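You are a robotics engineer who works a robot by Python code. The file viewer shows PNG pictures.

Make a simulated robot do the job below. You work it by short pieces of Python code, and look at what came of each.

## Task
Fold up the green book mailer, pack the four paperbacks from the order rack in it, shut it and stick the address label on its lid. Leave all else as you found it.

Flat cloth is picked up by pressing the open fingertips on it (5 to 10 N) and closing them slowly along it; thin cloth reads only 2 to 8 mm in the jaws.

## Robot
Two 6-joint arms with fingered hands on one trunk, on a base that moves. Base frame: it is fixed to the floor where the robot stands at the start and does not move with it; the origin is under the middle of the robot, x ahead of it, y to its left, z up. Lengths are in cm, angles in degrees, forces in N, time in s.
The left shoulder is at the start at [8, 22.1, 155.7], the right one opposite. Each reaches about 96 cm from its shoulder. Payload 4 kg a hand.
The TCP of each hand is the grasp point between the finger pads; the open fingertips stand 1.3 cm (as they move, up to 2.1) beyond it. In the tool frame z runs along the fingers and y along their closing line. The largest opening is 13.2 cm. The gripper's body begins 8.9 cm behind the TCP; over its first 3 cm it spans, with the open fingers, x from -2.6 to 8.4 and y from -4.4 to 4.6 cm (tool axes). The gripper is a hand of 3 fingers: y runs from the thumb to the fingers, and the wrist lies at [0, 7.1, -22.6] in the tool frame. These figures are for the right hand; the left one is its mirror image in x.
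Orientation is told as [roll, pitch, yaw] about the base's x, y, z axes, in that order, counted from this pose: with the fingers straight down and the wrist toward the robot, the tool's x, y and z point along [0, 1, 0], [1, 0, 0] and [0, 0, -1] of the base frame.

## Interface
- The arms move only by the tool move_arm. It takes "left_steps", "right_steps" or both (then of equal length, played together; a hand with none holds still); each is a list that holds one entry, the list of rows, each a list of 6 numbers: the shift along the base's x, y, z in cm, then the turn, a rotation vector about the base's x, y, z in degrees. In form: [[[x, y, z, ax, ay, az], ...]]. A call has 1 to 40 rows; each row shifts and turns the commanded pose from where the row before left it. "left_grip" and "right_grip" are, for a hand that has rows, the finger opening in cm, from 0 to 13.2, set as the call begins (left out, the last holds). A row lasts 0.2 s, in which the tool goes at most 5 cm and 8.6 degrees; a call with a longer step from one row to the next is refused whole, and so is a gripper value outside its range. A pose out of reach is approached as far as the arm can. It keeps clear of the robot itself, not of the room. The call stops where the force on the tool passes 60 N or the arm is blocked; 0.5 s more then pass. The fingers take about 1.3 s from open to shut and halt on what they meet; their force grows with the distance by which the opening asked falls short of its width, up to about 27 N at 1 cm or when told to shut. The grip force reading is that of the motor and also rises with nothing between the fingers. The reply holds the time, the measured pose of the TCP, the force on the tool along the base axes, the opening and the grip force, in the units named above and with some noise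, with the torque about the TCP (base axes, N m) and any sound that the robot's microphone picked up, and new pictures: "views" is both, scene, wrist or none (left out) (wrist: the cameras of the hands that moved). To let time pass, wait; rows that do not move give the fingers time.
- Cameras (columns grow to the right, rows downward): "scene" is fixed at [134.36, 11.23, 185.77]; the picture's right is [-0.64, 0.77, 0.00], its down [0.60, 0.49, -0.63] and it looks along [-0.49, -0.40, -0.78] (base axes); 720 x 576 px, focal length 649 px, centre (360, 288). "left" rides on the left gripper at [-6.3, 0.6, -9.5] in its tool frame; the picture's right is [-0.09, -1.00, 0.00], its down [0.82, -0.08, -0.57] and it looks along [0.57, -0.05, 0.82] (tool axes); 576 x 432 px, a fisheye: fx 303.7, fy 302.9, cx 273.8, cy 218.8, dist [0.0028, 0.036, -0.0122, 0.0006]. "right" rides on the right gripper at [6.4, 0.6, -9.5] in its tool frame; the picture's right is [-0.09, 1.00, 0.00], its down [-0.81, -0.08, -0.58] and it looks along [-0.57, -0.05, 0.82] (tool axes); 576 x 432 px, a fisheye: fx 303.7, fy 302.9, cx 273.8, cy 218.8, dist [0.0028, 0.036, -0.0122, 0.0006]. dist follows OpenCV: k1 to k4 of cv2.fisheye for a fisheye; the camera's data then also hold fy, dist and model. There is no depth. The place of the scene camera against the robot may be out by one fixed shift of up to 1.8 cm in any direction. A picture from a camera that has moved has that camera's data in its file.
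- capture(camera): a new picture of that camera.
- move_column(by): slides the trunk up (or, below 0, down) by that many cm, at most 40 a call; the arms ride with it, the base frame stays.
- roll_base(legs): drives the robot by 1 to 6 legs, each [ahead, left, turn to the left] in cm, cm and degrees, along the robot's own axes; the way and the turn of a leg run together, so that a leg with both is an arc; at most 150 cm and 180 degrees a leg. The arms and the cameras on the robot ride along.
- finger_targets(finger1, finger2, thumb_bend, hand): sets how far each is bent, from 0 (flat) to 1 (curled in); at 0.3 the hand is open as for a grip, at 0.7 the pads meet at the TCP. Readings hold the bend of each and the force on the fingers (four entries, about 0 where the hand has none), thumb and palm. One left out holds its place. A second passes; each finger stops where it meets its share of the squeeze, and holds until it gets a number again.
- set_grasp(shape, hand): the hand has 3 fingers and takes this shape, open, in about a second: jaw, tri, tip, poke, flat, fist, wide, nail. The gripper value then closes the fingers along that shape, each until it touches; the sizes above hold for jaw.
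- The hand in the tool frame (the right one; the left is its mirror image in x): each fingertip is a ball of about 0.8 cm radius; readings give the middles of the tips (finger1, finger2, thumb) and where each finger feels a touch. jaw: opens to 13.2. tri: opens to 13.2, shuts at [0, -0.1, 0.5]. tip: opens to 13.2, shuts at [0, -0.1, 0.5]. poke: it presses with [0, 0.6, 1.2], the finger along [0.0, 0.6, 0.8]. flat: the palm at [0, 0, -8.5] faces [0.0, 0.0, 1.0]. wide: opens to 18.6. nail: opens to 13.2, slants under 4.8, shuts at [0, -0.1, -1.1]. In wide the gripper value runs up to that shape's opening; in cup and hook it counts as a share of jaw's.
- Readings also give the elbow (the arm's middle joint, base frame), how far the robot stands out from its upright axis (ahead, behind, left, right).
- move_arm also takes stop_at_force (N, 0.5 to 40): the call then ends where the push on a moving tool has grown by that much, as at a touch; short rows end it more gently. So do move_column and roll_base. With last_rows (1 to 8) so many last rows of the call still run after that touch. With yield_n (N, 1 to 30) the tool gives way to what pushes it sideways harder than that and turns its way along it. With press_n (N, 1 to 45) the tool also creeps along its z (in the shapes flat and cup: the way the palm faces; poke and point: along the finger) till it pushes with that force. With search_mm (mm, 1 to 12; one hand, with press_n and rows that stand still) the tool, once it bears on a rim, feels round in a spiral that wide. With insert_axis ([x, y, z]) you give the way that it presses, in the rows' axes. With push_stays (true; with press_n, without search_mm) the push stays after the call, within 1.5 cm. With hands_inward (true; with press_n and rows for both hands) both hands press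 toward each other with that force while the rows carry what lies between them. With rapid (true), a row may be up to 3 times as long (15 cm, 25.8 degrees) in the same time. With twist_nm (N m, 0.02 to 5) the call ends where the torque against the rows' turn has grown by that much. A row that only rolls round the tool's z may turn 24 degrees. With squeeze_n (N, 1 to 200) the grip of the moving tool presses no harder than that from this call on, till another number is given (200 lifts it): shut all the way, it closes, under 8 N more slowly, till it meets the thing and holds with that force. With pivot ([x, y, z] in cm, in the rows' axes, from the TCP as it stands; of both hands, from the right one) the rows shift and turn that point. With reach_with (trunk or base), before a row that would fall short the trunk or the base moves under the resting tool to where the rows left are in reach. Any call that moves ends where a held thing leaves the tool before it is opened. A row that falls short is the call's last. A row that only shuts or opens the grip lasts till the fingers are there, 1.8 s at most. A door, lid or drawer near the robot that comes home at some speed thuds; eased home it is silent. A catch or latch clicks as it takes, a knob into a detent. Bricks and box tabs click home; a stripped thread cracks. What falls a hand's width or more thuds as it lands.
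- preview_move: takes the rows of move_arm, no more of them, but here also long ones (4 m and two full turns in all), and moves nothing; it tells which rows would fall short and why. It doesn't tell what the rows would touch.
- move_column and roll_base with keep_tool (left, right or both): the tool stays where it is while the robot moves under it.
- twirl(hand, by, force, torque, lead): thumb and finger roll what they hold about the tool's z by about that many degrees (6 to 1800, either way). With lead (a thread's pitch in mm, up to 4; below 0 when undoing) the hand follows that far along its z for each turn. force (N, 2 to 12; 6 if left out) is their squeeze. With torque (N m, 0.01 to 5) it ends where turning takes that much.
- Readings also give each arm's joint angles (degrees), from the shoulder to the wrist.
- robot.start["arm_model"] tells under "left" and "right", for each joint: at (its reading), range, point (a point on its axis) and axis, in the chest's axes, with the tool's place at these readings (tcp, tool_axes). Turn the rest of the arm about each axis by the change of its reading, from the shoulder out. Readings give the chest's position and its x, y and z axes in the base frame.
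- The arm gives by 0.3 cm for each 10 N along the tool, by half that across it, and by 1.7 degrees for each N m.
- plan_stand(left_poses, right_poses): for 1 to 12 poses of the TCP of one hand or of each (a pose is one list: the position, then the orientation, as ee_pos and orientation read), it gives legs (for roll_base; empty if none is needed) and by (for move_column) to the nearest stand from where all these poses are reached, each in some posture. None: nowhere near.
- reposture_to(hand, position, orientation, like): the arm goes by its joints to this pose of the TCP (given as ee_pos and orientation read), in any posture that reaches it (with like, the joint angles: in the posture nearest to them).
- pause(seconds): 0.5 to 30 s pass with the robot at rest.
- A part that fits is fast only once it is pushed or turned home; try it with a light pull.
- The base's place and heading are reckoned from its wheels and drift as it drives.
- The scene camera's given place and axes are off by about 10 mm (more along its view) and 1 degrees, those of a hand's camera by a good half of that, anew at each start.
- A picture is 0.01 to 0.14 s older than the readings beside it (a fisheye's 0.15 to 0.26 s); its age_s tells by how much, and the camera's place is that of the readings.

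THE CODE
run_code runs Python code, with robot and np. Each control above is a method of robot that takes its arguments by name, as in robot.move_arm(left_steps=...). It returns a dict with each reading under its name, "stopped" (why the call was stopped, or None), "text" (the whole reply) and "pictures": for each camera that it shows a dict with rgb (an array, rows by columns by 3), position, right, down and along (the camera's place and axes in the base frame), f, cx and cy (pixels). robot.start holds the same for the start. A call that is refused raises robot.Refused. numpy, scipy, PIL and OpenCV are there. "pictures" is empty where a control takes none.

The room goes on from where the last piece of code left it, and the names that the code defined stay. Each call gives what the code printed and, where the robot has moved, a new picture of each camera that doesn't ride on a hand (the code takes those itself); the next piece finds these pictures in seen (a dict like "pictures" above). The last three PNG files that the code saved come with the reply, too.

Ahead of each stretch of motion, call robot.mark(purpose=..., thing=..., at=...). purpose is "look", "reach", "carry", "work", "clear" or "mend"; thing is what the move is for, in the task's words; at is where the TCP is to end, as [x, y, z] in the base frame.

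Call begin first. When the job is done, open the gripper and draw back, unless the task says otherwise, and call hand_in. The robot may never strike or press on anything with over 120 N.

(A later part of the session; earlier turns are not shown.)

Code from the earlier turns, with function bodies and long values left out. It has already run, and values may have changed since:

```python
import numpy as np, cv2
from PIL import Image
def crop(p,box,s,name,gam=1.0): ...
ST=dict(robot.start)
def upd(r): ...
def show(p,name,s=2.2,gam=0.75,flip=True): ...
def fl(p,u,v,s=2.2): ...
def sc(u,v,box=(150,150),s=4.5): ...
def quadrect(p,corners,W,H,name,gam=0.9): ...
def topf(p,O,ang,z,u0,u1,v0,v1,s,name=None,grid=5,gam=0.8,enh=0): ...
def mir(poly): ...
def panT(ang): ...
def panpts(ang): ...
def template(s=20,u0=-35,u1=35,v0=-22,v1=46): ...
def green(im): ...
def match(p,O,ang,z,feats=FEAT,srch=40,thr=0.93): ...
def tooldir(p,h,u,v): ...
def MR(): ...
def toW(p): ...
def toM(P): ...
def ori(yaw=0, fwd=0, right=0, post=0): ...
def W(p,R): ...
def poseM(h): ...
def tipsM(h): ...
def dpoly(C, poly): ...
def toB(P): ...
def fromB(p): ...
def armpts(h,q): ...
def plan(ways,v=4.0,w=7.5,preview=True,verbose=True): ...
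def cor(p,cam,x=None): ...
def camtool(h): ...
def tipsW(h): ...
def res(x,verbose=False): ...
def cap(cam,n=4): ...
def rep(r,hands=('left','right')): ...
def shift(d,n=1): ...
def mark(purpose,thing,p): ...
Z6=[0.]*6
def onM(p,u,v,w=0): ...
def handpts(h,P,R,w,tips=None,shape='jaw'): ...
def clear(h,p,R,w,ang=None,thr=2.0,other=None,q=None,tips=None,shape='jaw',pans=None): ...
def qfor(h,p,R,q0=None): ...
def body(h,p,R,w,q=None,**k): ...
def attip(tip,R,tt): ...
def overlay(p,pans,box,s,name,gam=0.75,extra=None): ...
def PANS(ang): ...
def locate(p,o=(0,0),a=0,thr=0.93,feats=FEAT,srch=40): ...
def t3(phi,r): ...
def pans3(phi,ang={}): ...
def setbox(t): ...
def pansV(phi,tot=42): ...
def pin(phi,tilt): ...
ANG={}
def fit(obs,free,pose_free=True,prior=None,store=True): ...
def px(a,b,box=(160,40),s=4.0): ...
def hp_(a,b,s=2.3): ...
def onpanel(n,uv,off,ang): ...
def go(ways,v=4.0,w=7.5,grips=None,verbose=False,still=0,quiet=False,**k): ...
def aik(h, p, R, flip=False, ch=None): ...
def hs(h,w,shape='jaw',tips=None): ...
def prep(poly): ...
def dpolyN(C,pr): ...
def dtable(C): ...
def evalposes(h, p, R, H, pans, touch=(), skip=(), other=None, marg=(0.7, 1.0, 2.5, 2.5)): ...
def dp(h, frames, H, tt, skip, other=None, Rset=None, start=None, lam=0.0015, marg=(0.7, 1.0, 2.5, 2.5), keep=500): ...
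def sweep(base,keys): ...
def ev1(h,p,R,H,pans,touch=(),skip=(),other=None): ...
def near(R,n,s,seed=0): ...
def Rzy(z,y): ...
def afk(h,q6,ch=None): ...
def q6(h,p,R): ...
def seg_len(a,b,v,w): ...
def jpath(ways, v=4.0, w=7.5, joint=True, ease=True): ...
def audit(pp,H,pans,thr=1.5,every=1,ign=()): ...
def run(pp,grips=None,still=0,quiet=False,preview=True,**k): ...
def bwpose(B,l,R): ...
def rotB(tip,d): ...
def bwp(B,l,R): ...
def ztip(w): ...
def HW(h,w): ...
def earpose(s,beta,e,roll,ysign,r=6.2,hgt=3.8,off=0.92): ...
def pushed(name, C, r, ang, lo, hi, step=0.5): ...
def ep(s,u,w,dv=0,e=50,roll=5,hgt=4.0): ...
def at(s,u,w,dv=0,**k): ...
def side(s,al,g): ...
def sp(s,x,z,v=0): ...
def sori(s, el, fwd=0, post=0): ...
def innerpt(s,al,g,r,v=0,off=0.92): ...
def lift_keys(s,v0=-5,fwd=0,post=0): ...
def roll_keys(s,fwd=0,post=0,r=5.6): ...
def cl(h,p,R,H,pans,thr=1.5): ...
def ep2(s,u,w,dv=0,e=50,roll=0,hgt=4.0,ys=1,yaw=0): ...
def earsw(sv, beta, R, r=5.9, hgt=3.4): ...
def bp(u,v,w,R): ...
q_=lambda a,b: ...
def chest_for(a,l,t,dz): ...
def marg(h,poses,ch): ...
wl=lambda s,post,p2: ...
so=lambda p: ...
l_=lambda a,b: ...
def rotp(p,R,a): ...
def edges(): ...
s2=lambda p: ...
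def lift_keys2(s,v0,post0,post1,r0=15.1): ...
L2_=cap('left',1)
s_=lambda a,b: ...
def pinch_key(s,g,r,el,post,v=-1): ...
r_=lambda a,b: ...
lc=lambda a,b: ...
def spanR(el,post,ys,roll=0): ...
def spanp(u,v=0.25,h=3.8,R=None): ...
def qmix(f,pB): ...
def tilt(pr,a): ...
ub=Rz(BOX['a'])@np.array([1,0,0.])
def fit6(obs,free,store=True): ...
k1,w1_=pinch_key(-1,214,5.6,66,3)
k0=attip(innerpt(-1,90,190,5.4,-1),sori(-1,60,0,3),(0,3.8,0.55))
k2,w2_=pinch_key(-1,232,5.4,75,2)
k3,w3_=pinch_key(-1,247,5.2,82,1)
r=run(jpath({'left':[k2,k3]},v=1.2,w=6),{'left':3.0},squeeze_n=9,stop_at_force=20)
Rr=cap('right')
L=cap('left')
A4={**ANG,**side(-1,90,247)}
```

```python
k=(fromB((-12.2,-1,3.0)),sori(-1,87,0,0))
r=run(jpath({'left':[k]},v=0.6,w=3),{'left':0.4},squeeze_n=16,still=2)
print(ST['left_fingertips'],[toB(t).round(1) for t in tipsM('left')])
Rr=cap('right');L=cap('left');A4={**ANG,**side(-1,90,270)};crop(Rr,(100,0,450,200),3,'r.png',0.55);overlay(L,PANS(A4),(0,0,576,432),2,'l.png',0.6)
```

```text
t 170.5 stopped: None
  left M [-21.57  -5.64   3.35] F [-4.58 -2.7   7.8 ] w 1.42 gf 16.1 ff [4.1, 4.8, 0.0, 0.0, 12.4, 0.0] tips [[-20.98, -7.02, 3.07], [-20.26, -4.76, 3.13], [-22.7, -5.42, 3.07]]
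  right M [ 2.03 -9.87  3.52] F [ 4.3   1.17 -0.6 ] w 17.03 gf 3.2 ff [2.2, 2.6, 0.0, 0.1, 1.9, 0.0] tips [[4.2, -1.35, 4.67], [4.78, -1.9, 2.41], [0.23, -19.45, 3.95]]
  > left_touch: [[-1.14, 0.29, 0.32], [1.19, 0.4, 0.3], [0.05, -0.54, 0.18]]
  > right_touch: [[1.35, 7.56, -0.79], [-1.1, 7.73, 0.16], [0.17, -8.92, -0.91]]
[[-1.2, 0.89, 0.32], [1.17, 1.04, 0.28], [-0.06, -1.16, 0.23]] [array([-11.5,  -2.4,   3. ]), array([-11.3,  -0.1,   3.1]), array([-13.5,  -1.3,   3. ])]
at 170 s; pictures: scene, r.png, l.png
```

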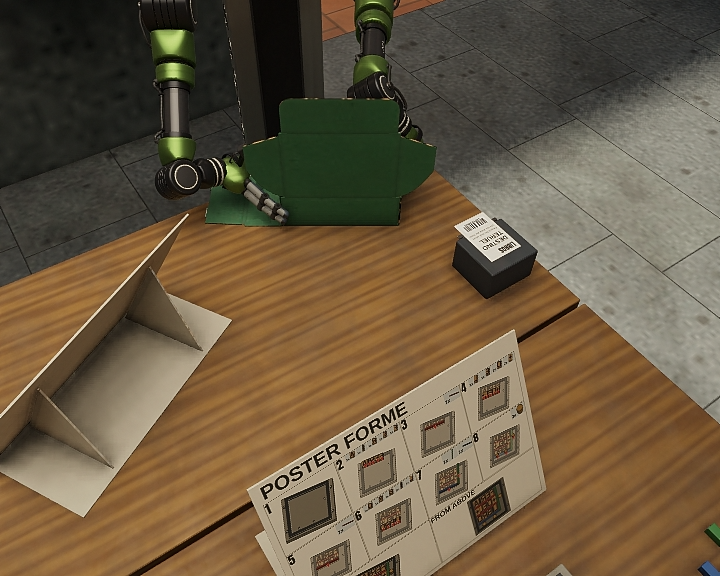

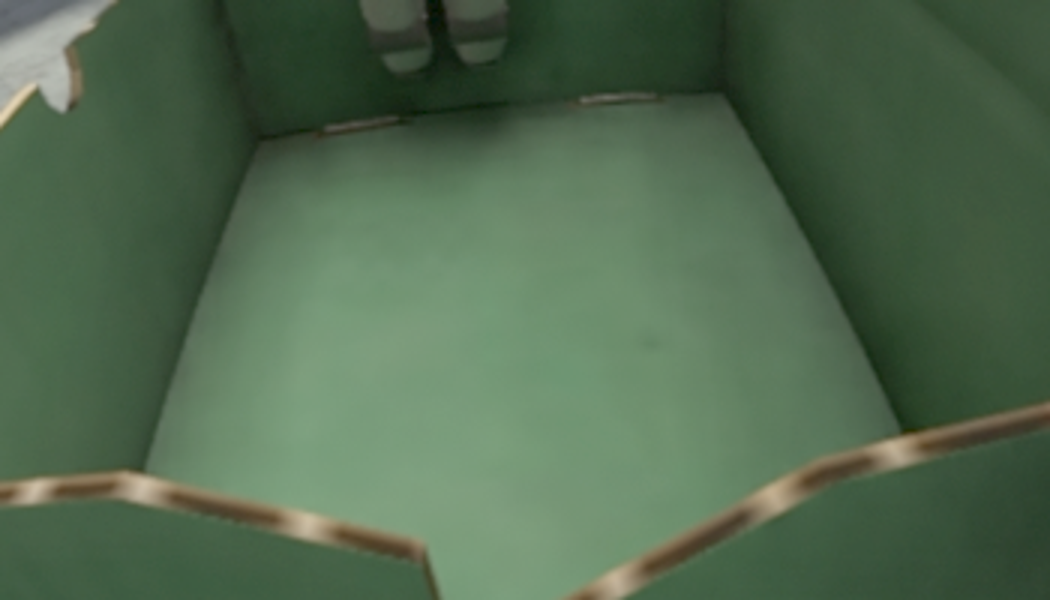

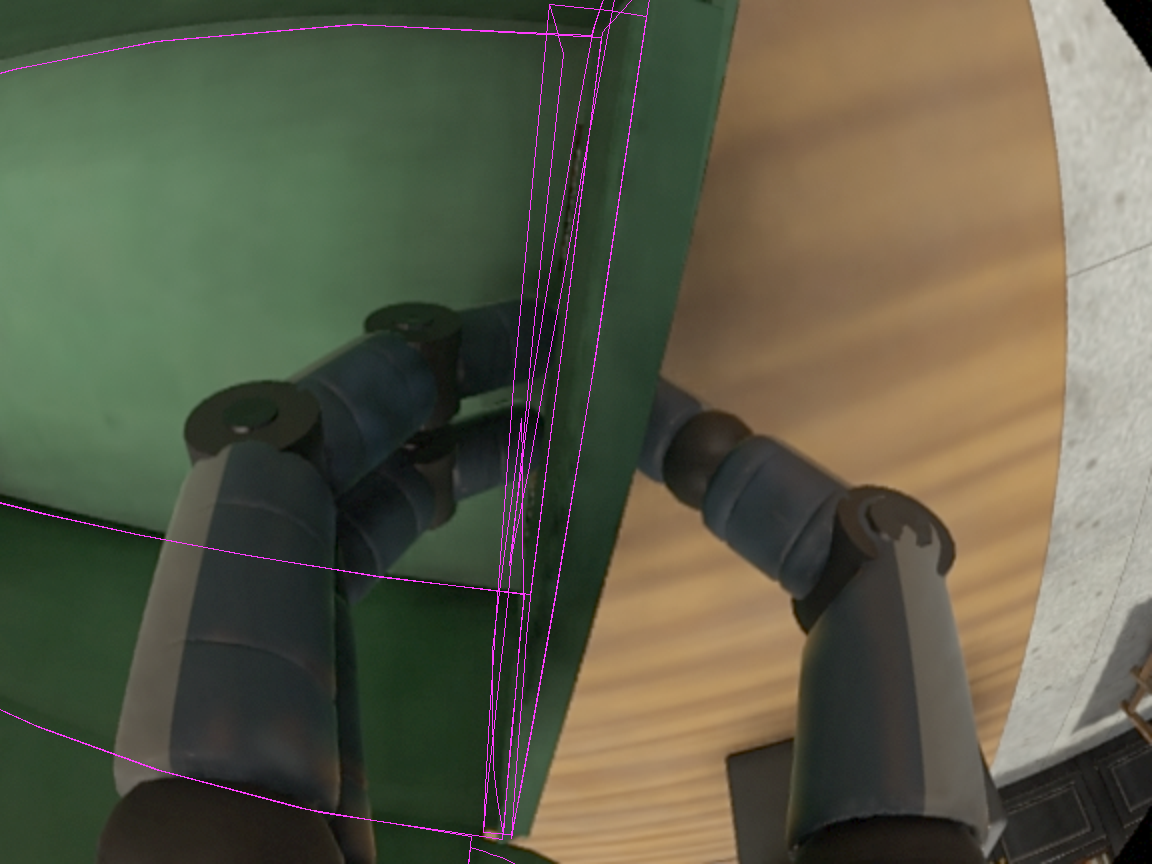

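```python
print(r['text']);print([k for k in r.keys()])
Rr=cap('right',8);crop(Rr,(170,0,360,70),6.5,'r.png',0.5);crop(L,(240,0,400,432),3,'l.png',0.45)
```

```text
clock: 170.5
left_ee_pos: [48.17, -50.36, 89.51]
left_orientation: [0.2, -2.7, -48.9]
left_contact_force: [-5.3, 0.4, 7.8]
left_mean force: [-5.0, 0.78, 6.29]
left_wrist_torque: [-0.01, 0.01, 0.0]
left_width: 1.42
left_finger_force: 16.1
left_shape: jaw
left_bend: [0.7, 0.7, 0.66]
left_finger forces: [4.1, 4.8, 0.0, 0.0, 12.4, 0.0]
left_fingertips: [[-1.2, 0.89, 0.32], [1.17, 1.04, 0.28], [-0.06, -1.16, 0.23]]
left_touch: [[-1.14, 0.29, 0.32], [1.19, 0.4, 0.3], [0.05, -0.54, 0.18]]
left_joint angles: [-17.5, 11.0, 0.0, 73.2, -37.2, -87.3, -83.4]
left_elbow: [25.14, -75.54, 119.98]
right_ee_pos: [65.11, -67.33, 89.68]
right_orientation: [68.1, -0.1, 38.5]
right_contact_force: [4.2, -1.5, -0.6]
right_mean force: [4.48, -2.23, 0.05]
right_wrist_torque: [0.03, 0.0, -0.17]
right_width: 17.03
right_finger_force: 3.2
right_shape: fingers
right_bend: [0.17, 0.2, 0.31]
right_finger forces: [2.2, 2.6, 0.0, 0.1, 1.9, 0.0]
right_fingertips: [[1.18, 8.79, -0.09], [-1.18, 8.42, 0.09], [0.04, -9.69, -1.1]]
right_touch: [[1.35, 7.56, -0.79], [-1.1, 7.73, 0.16], [0.17, -8.92, -0.91]]
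right_joint angles: [12.6, 19.8, 0.0, 33.3, 52.1, -107.5, -34.4]
right_elbow: [64.84, -96.32, 121.63]
left joints allow a turn about the tool's z of: [80.0, -70.0]
trunk travel left (down, up): [-80.9, 3.1]
robot x, y, heading: [30.05, -101.21, 54.8]
stands out: [57.4, 29.0, 31.0, 36.8]
chest position: [30.35, -101.19, 155.72]
chest axes: [[0.5733, 0.8193, -0.0013], [-0.8193, 0.5733, 0.0007], [0.0013, 0.0007, 1.0]]
['stopped', 'text', 'clock', 'left_ee_pos', 'left_orientation', 'left_contact_force', 'left_mean force', 'left_wrist_torque', 'left_width', 'left_finger_force', 'left_shape', 'left_bend', 'left_finger forces', 'left_fingertips', 'left_touch', 'left_joint angles', 'left_elbow', 'right_ee_pos', 'right_orientation', 'right_contact_force', 'right_mean force', 'right_wrist_torque', 'right_width', 'right_finger_force', 'right_shape', 'right_bend', 'right_finger forces', 'right_fingertips', 'right_touch', 'right_joint angles', 'right_elbow', "left joints allow a turn about the tool's z of", 'trunk travel left (down, up)', 'robot x, y, heading', 'stands out', 'chest position', 'chest axes', 'pictures']
at 170 s; pictures: r.png, l.png
```

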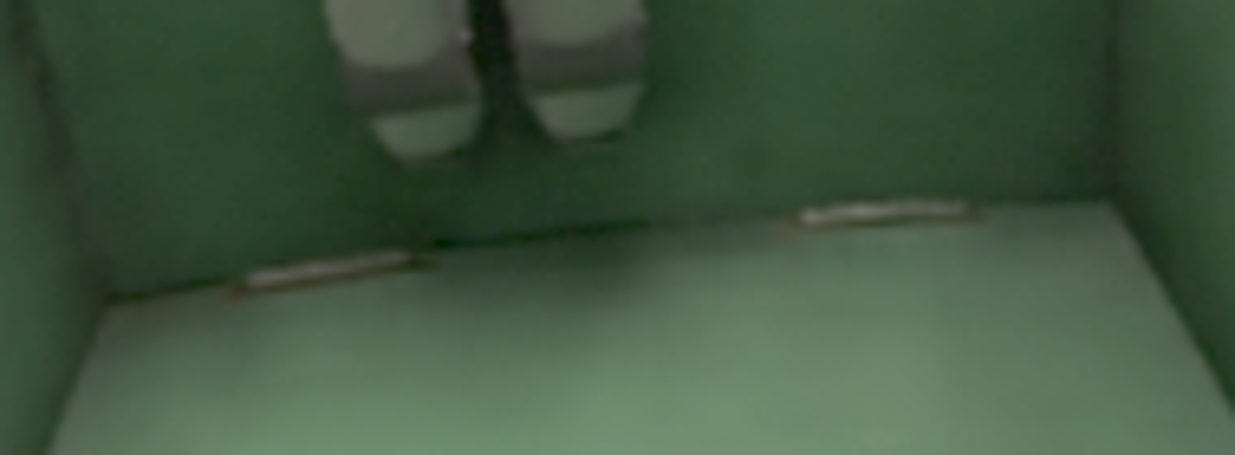

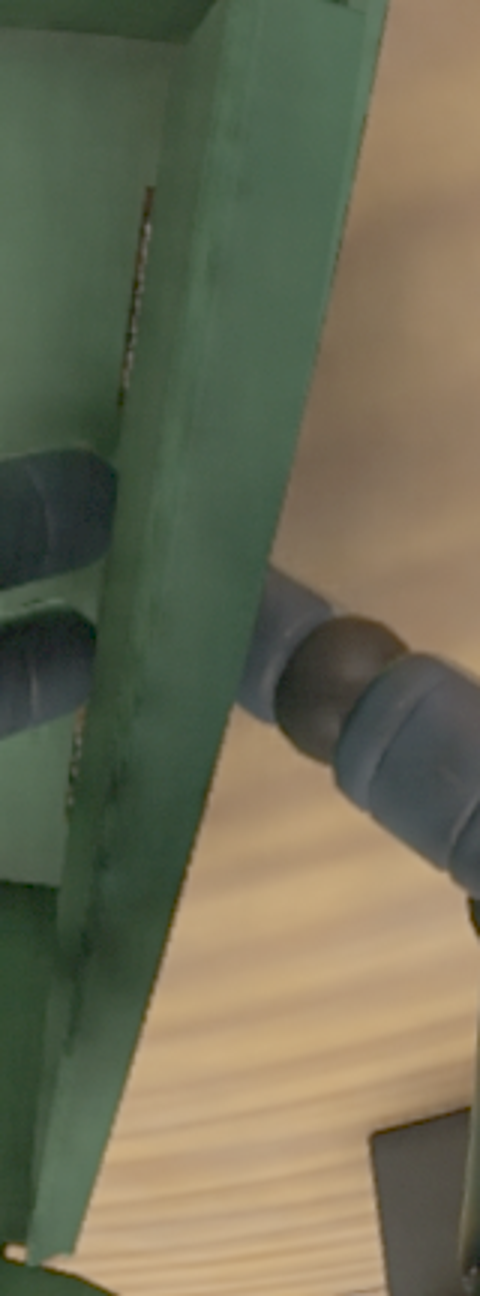

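```python
r=upd(robot.move_arm(left_steps=[shift(-ub*0.1)+[Z6]],left_grip=0.0,squeeze_n=27));rep(r)
print(ST['left_fingertips'],[toB(t).round(1) for t in tipsM('left')])
Rr=cap('right',8);L=cap('left');crop(Rr,(170,0,360,70),6.5,'r.png',0.5)
fit6([(Rr,'base',(-11.4,-7.9),px(105,300,(170,0),6.5)),(Rr,'base',(-11.4,7.9),px(1112,203,(170,0),6.5)),(L,'base',(-11.4,-7.9),px(185,42,(240,0),3)),(L,'base',(-11.4,7.9),px(58,886,(240,0),3)),(L,'SL',(-20.4,8.1),px(75,1252,(240,0),3))],['SL'],store=False)
overlay(L,PANS({**ANG,**side(-1,90,270)}),(0,0,576,432),2,'l.png',0.6);overlay(Rr,PANS({**ANG,**side(-1,90,270)}),(0,0,576,432),2,'r2.png',0.6)
```

```text
t 171.2 stopped: None
  left M [-21.61  -5.57   3.16] F [-2.26 -2.18  6.7 ] w 1.41 gf 26.8 ff [10.1, 11.4, 0.0, 0.1, 22.9, 0.1] tips [[-21.02, -6.95, 2.88], [-20.3, -4.69, 2.94], [-22.65, -5.33, 2.99]]
  right M [ 2.03 -9.86  3.51] F [ 3.97 -0.28  1.1 ] w 17.02 gf 3.2 ff [2.0, 2.2, 0.0, 0.1, 2.0, 0.0] tips [[4.21, -1.43, 4.64], [4.72, -1.87, 2.29], [0.2, -19.43, 3.96]]
  > left_touch: [[-1.07, 0.37, 0.25], [1.17, 0.34, 0.33], [0.02, -0.49, 0.11]]
  > right_touch: [[1.28, 7.65, -0.91], [-1.09, 7.67, 0.12], [0.15, -8.98, -0.84]]
[[-1.2, 0.89, 0.32], [1.17, 1.04, 0.28], [-0.02, -1.08, 0.12]] [array([-11.5,  -2.4,   2.9]), array([-11.4,  -0. ,   2.9]), array([-13.5,  -1.2,   3. ])]
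box [-10.24  -7.29 -15.12] dz,ry,rx [  2.23 -10.16  -2.13] {'SL': (100.2, 11.5)} res [1.  3.7 2.  0.4 0.8]
at 171 s; pictures: scene, r.png, l.png, r2.png
```

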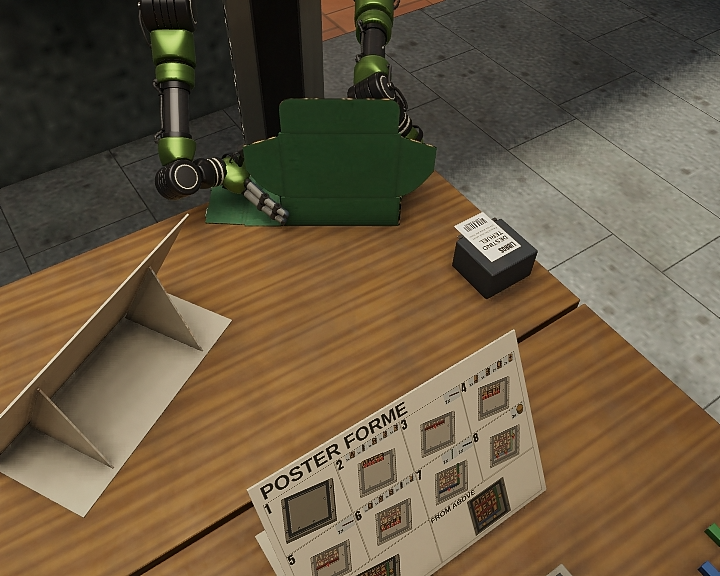

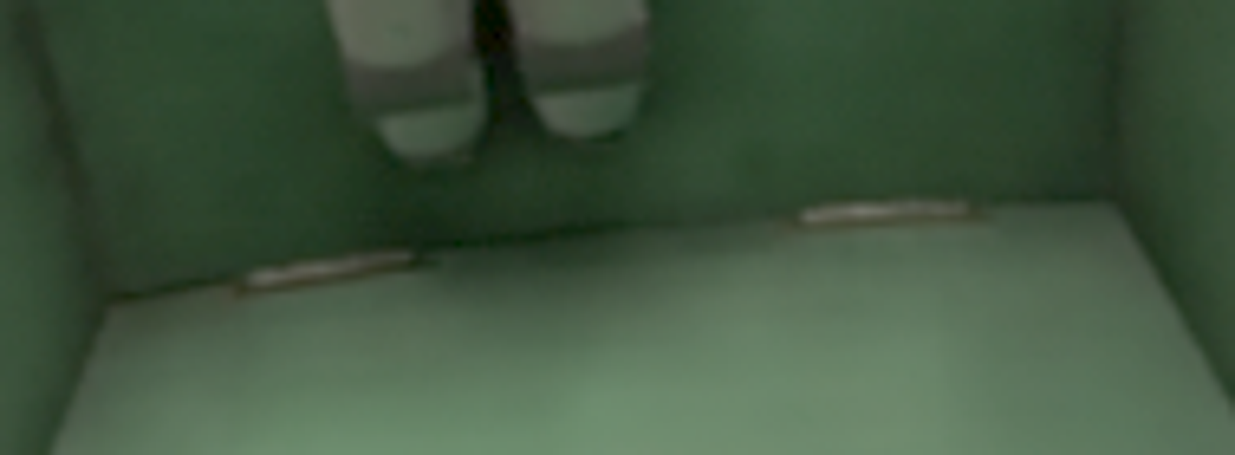

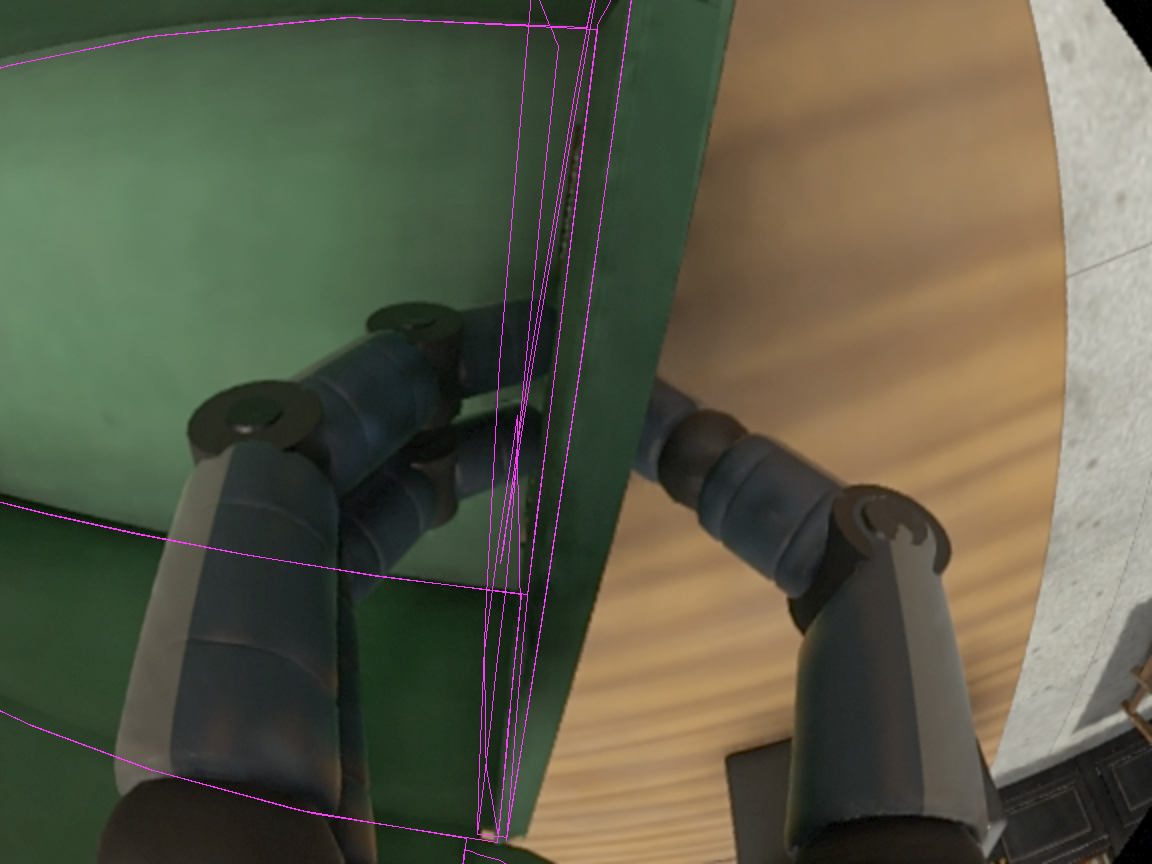

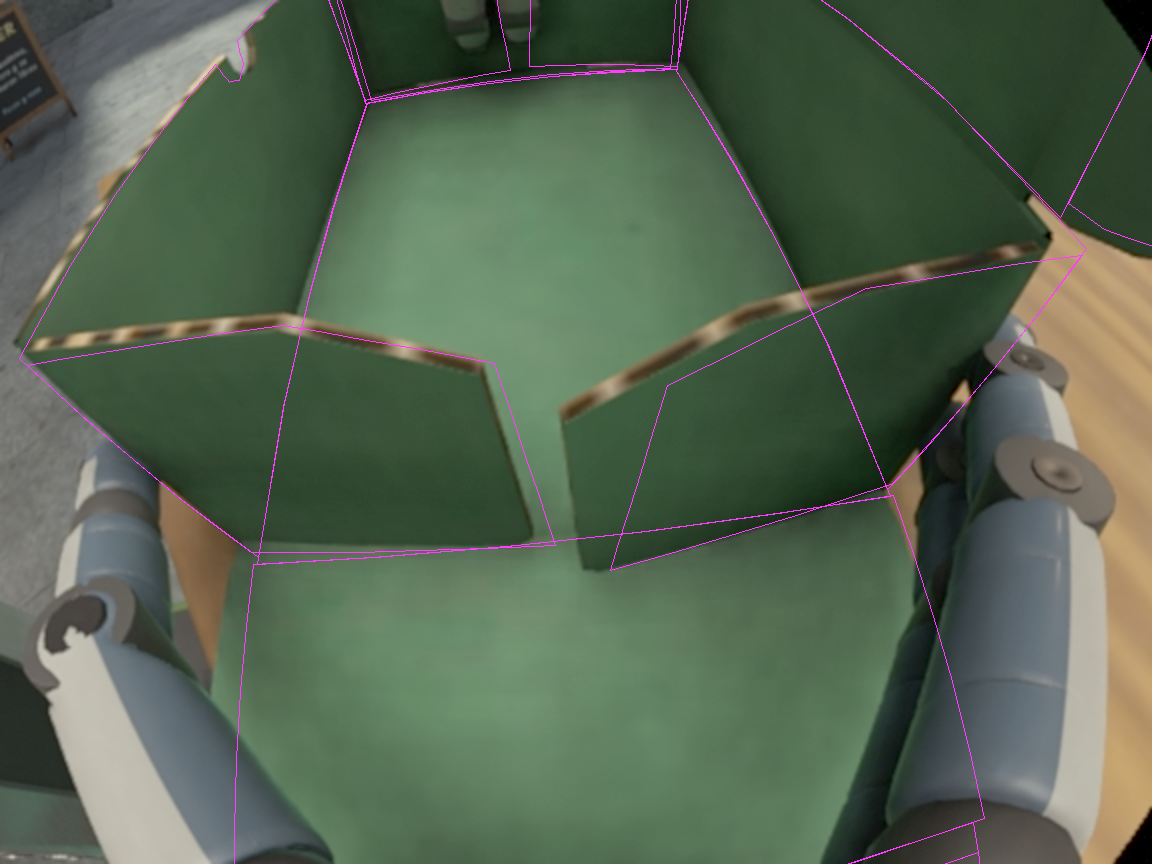

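```python
pr=poseM('right')[0]+ub*4.5+np.array([0,0,1.2])
mark('clear','green book mailer, left roll-over',pr)
r=upd(robot.move_arm(left_steps=[shift((0,0,0.25))+shift((0,0,0.0),2)],right_steps=[shift(ub*4.5+np.array([0,0,1.2]),3)],left_grip=4.5,right_grip=18.4,squeeze_n=200));rep(r)
print(ST['right_shape'])
Rr=cap('right',8);L=cap('left');crop(Rr,(170,0,360,70),6.5,'r.png',0.5)
overlay(L,PANS({**ANG,**side(-1,90,270)}),(0,0,576,432),2,'l.png',0.6);overlay(Rr,PANS({**ANG,**side(-1,90,270)}),(0,0,576,432),2,'r2.png',0.6)
```

```text
t 173.2 stopped: None
  left M [-21.64  -5.65   3.14] F [ 0.3  -1.13 -0.7 ] w 4.56 gf 0.0 ff [0.5, 0.0, 0.1, 0.0, 0.0, 0.1] tips [[-19.02, -7.51, 2.78], [-18.33, -5.25, 2.76], [-24.7, -4.86, 2.62]]
  right M [  6.24 -11.33   4.79] F [ 0.33 -1.35 -0.3 ] w 18.44 gf 0.0 ff [0.1, 0.1, 0.0, 0.0, 0.0, 0.0] tips [[9.47, -1.85, 6.24], [10.42, -2.22, 4.05], [4.64, -21.47, 5.3]]
  > left_touch: [[-1.13, 2.25, 0.94], -, -]
wide
at 173 s; pictures: scene, r.png, l.png, r2.png
```

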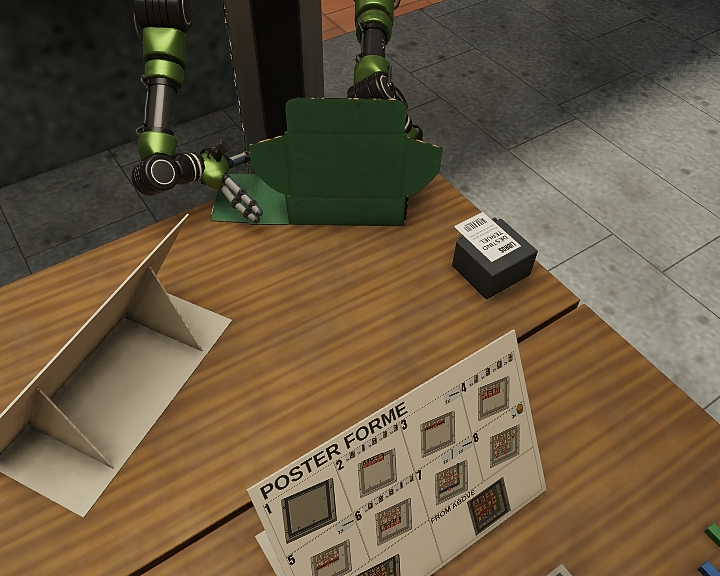

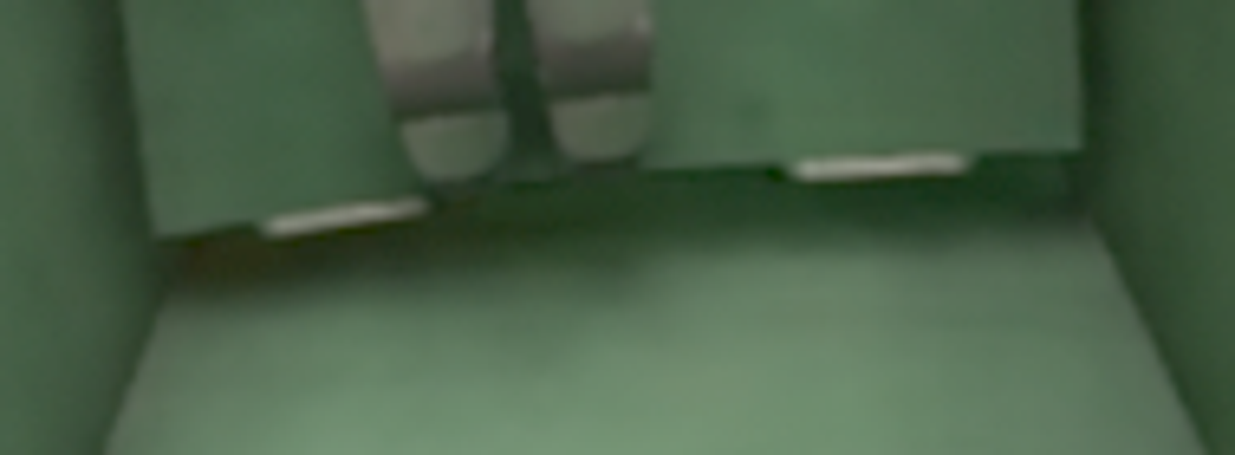

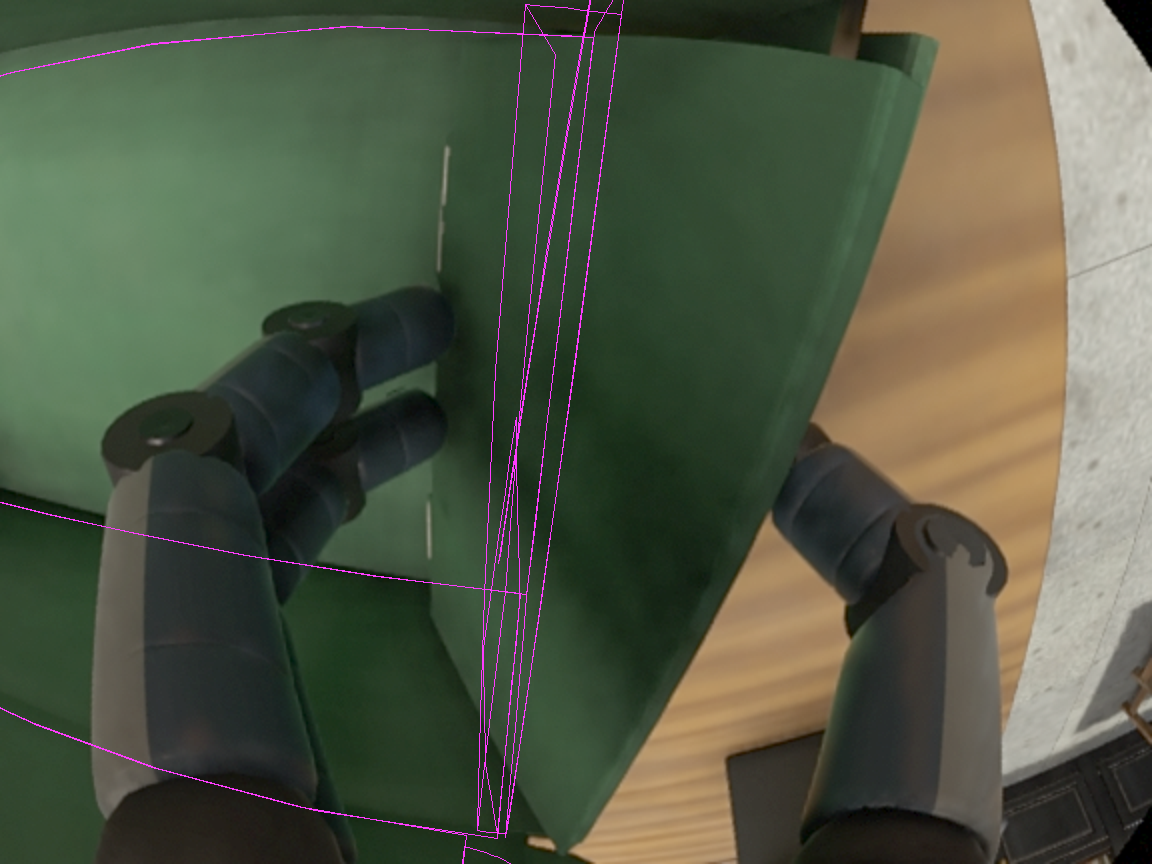

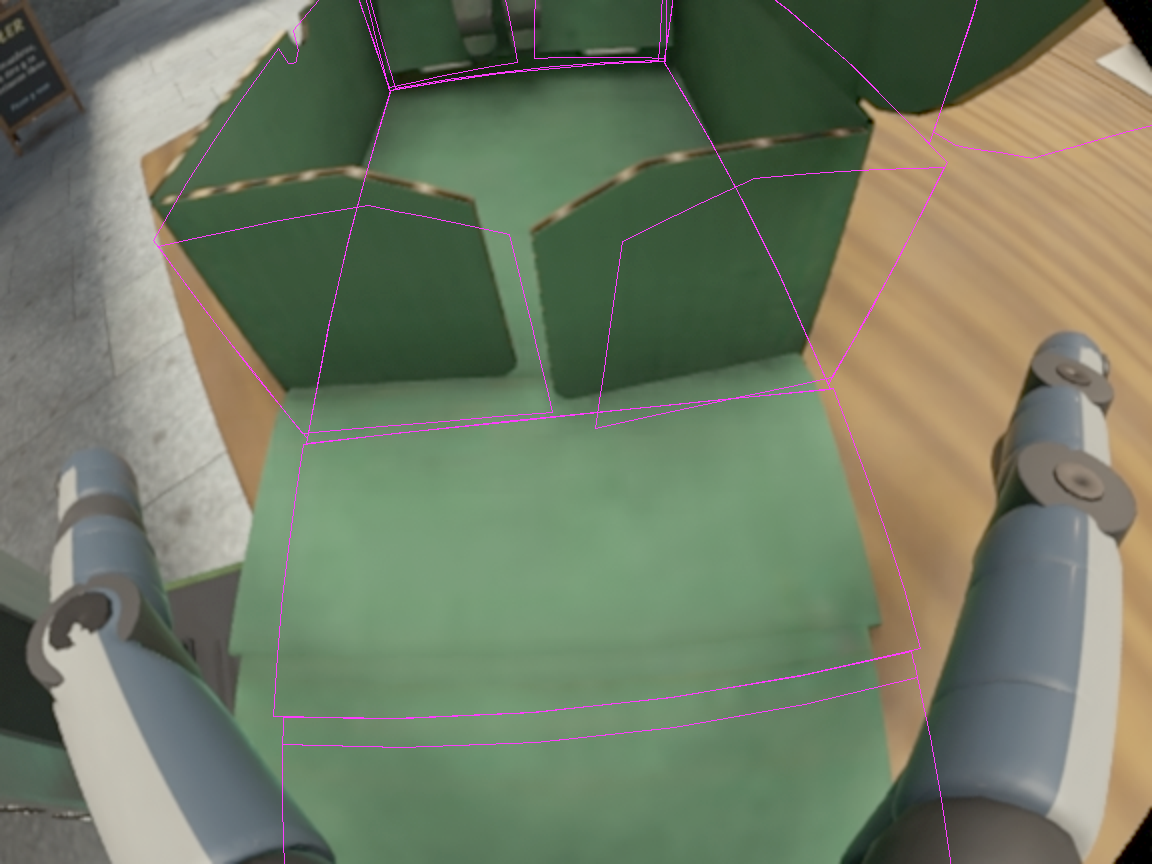

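```python
Lsp,Rsp=L,Rr
names=[k for k,v in globals().items() if isinstance(v,dict) and 'rgb' in v];print(names)
ims=[]
for k in ['R0a','R1','R2','R3','L1','L2']:
    if k in names: ims.append(Image.fromarray(globals()[k]['rgb'].astype(np.uint8)).rotate(180).resize((576,432)))
im=Image.new('RGB',(576*3,432*2))
for i,x in enumerate(ims): im.paste(x,(576*(i%3),432*(i//3)))
im.save('a.png')
```

```text
['S0', 'R0a', 'L0a', 'R2', 'S1', 'R3', 'S2', 'L', 'Rr', 'R4', 'L4', 'S4', 'R5', 'S5', 'R4c', 'L2c', 'S6', 'R6', 'S7', 'R7', 'S8', 'L8', 'R8', 'R2c', 'S9', 'R9', 'L9', 'S', 'Sb', 'L1_', 'L2_', 'Lsp', 'Rsp']
at 173 s; pictures: a.png
```

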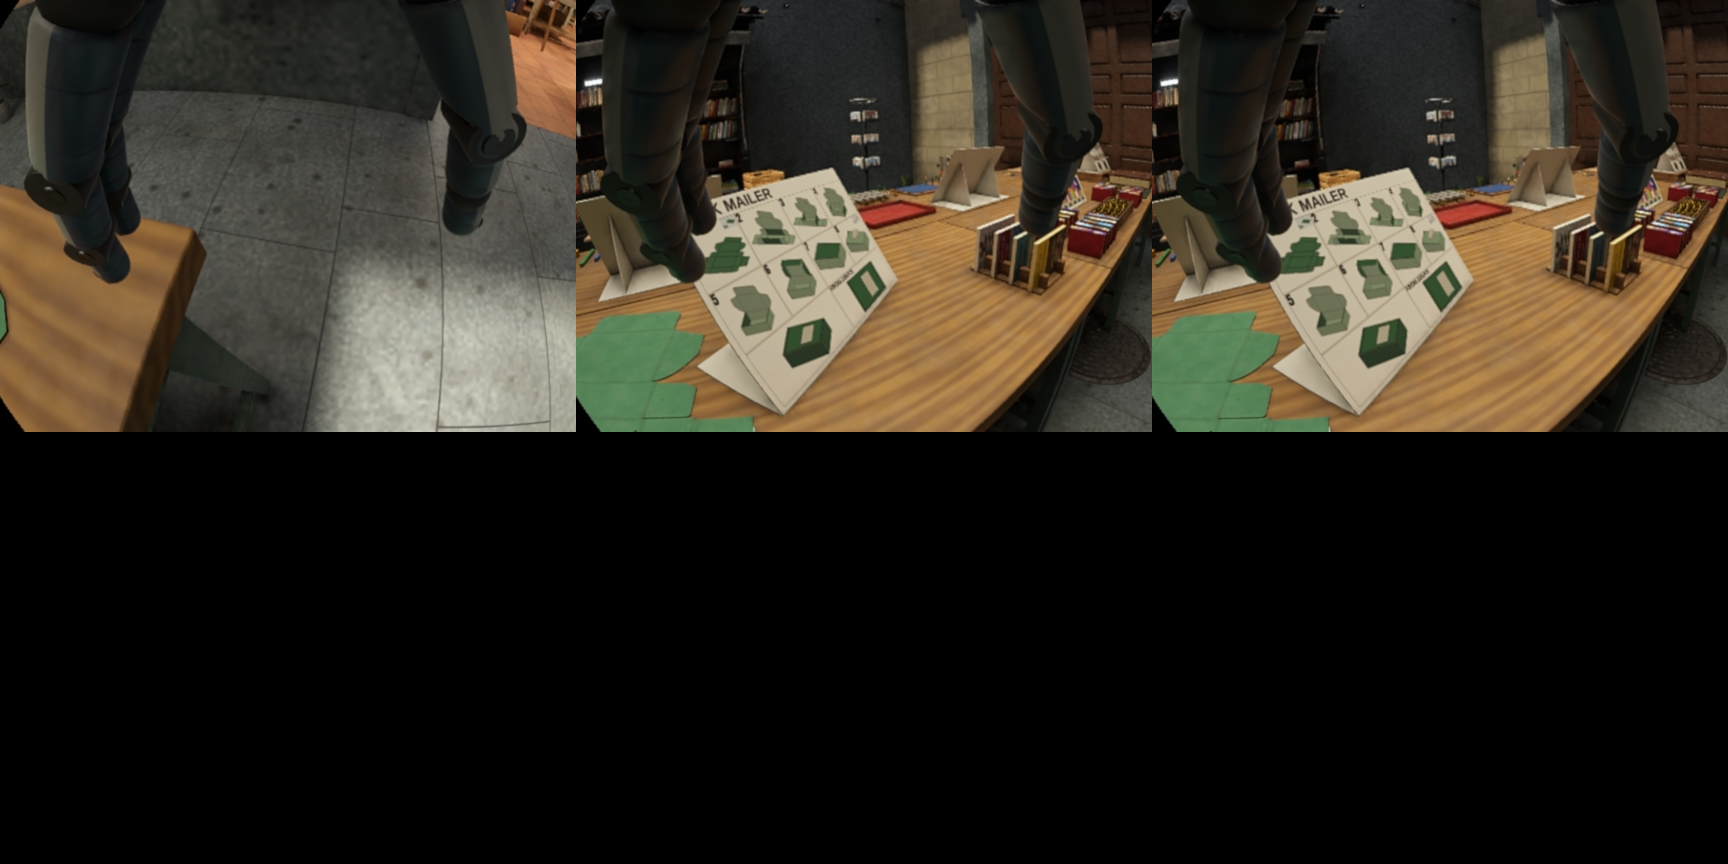

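```python
ims=[]
for k in ['R4','R5','R6','R7','R8','R9','L4','L8','L9']:
    ims.append(Image.fromarray((255*(globals()[k]['rgb']/255.)**0.7).astype(np.uint8)).resize((576,432)))
im=Image.new('RGB',(576*3,432*3))
for i,x in enumerate(ims): im.paste(x,(576*(i%3),432*(i//3)))
im.save('a.png')
crop(Lsp,(380,0,490,130),8,'l.png',0.5)
crop(L2_,(0,0,576,432),2,'l2.png',0.6)
```

```text
at 173 s; pictures: a.png, l.png, l2.png
```

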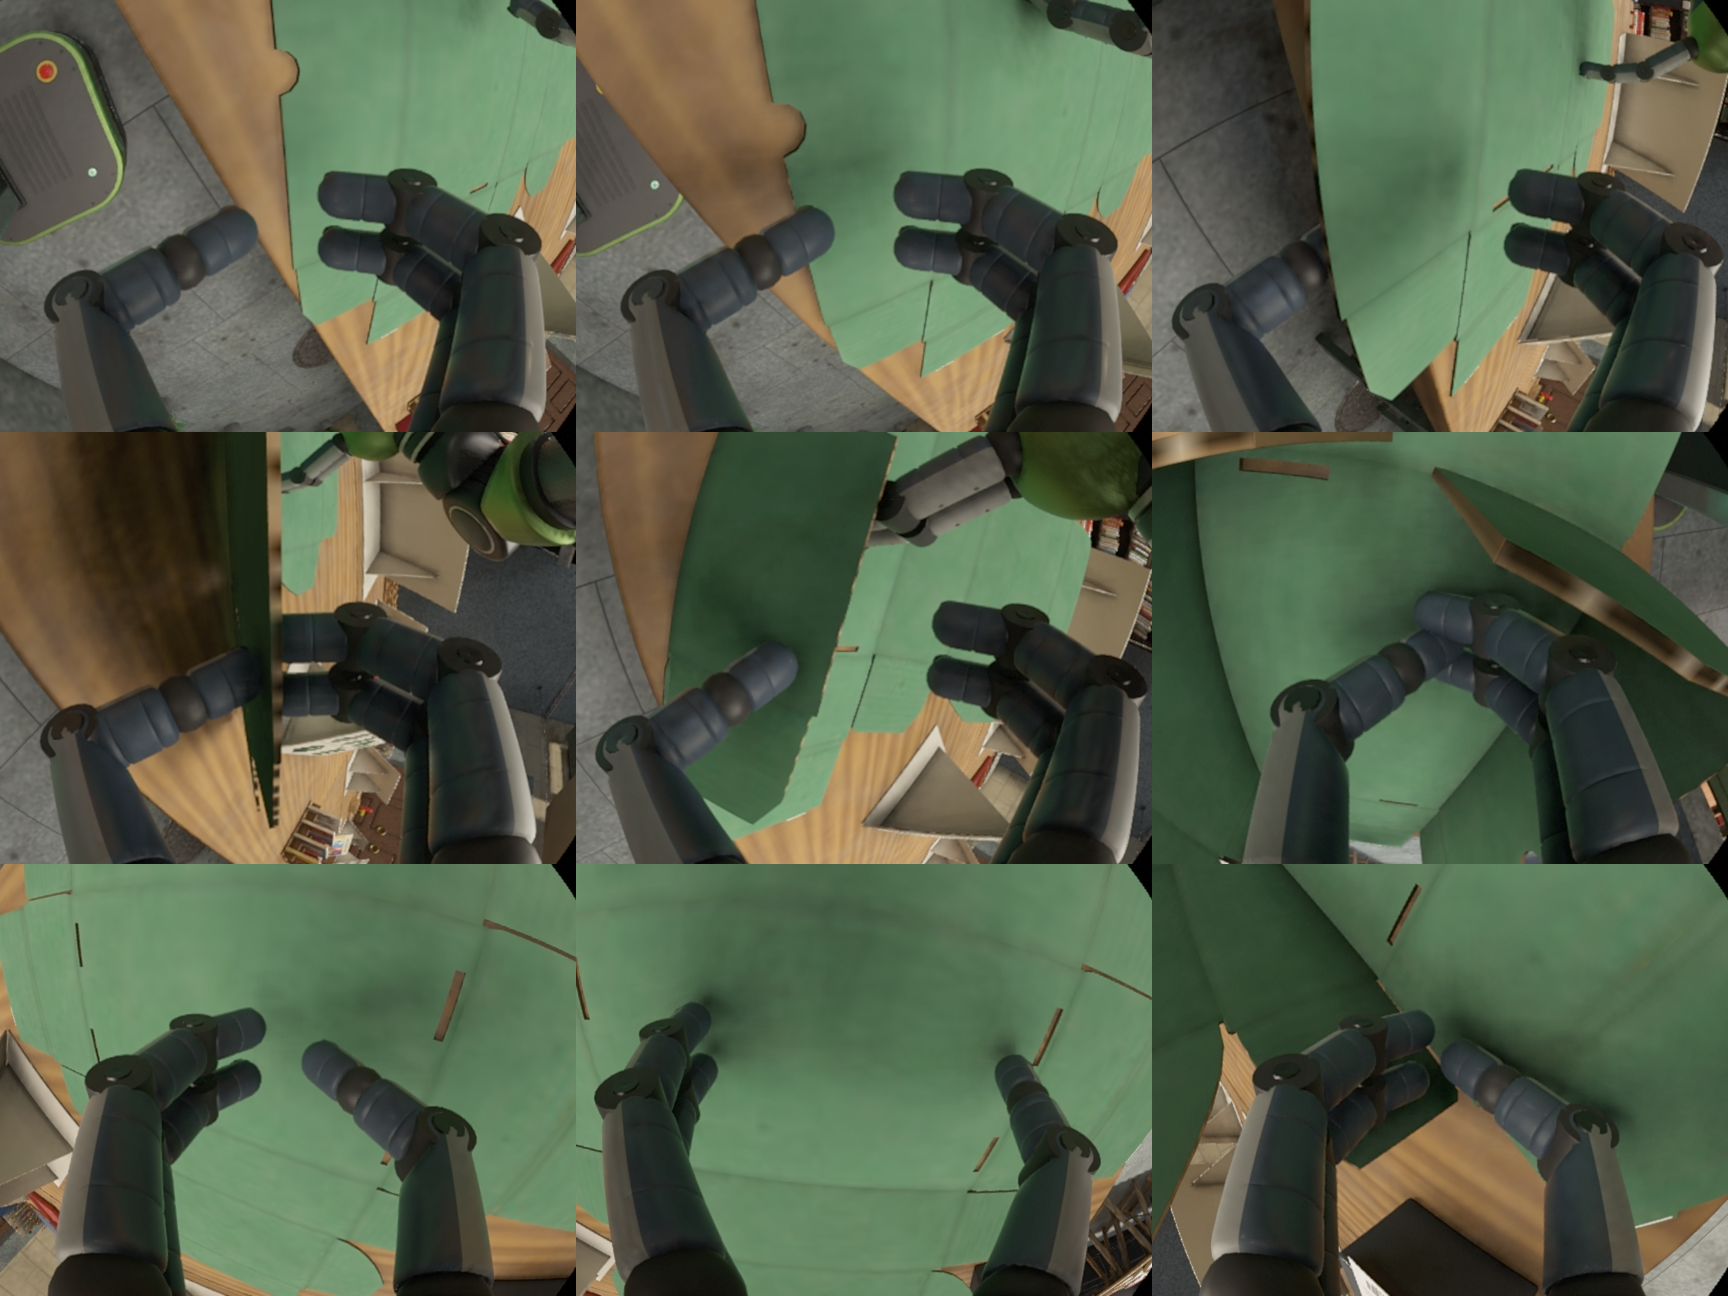

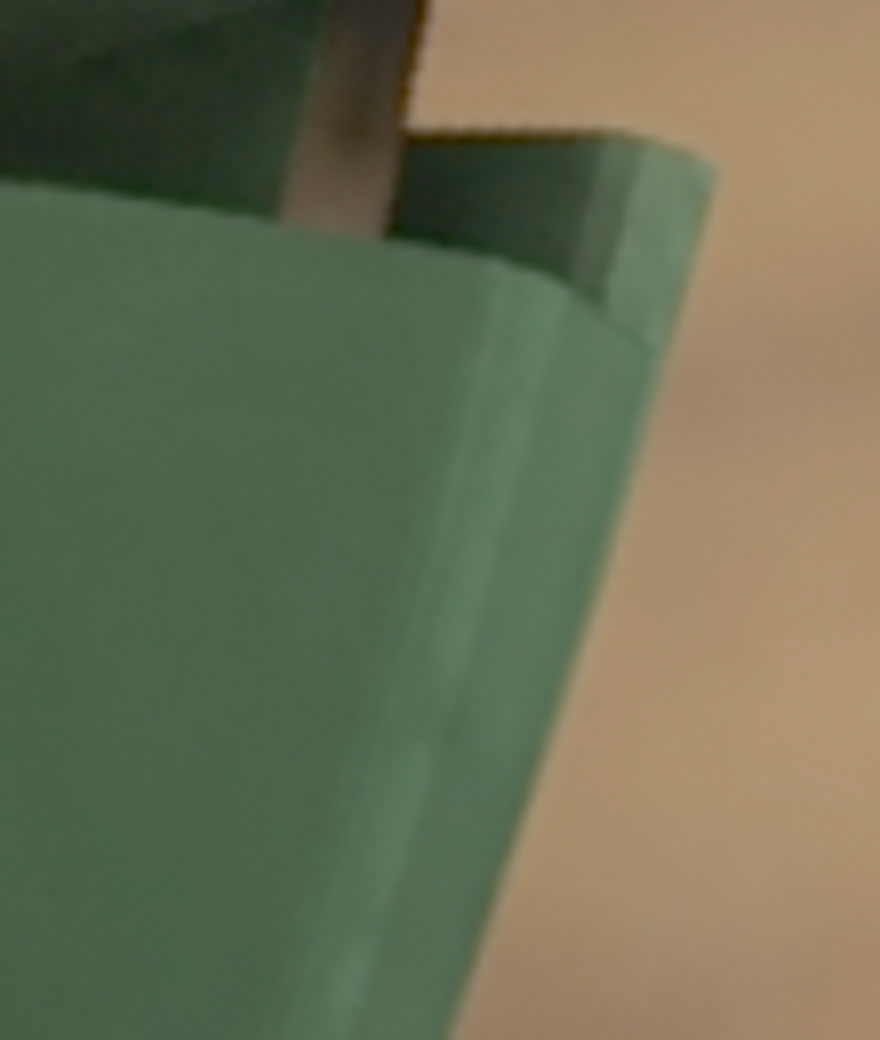

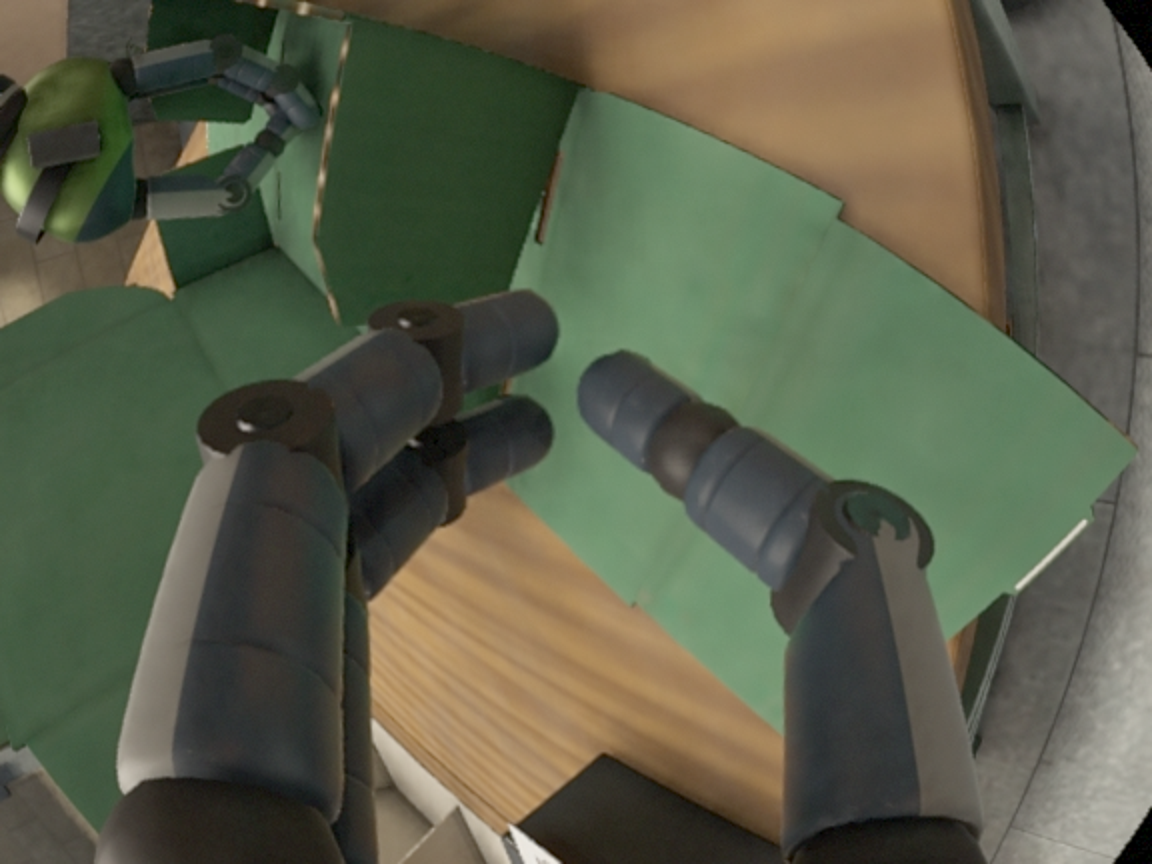

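```python
S=cap('scene');crop(S,(190,80,460,250),4.5,'s.png',0.7)
crop(Lsp,(180,230,380,432),5,'l.png',0.5)
crop(Rsp,(60,0,480,220),3,'r.png',0.5)
```

```text
at 173 s; pictures: s.png, l.png, r.png
```

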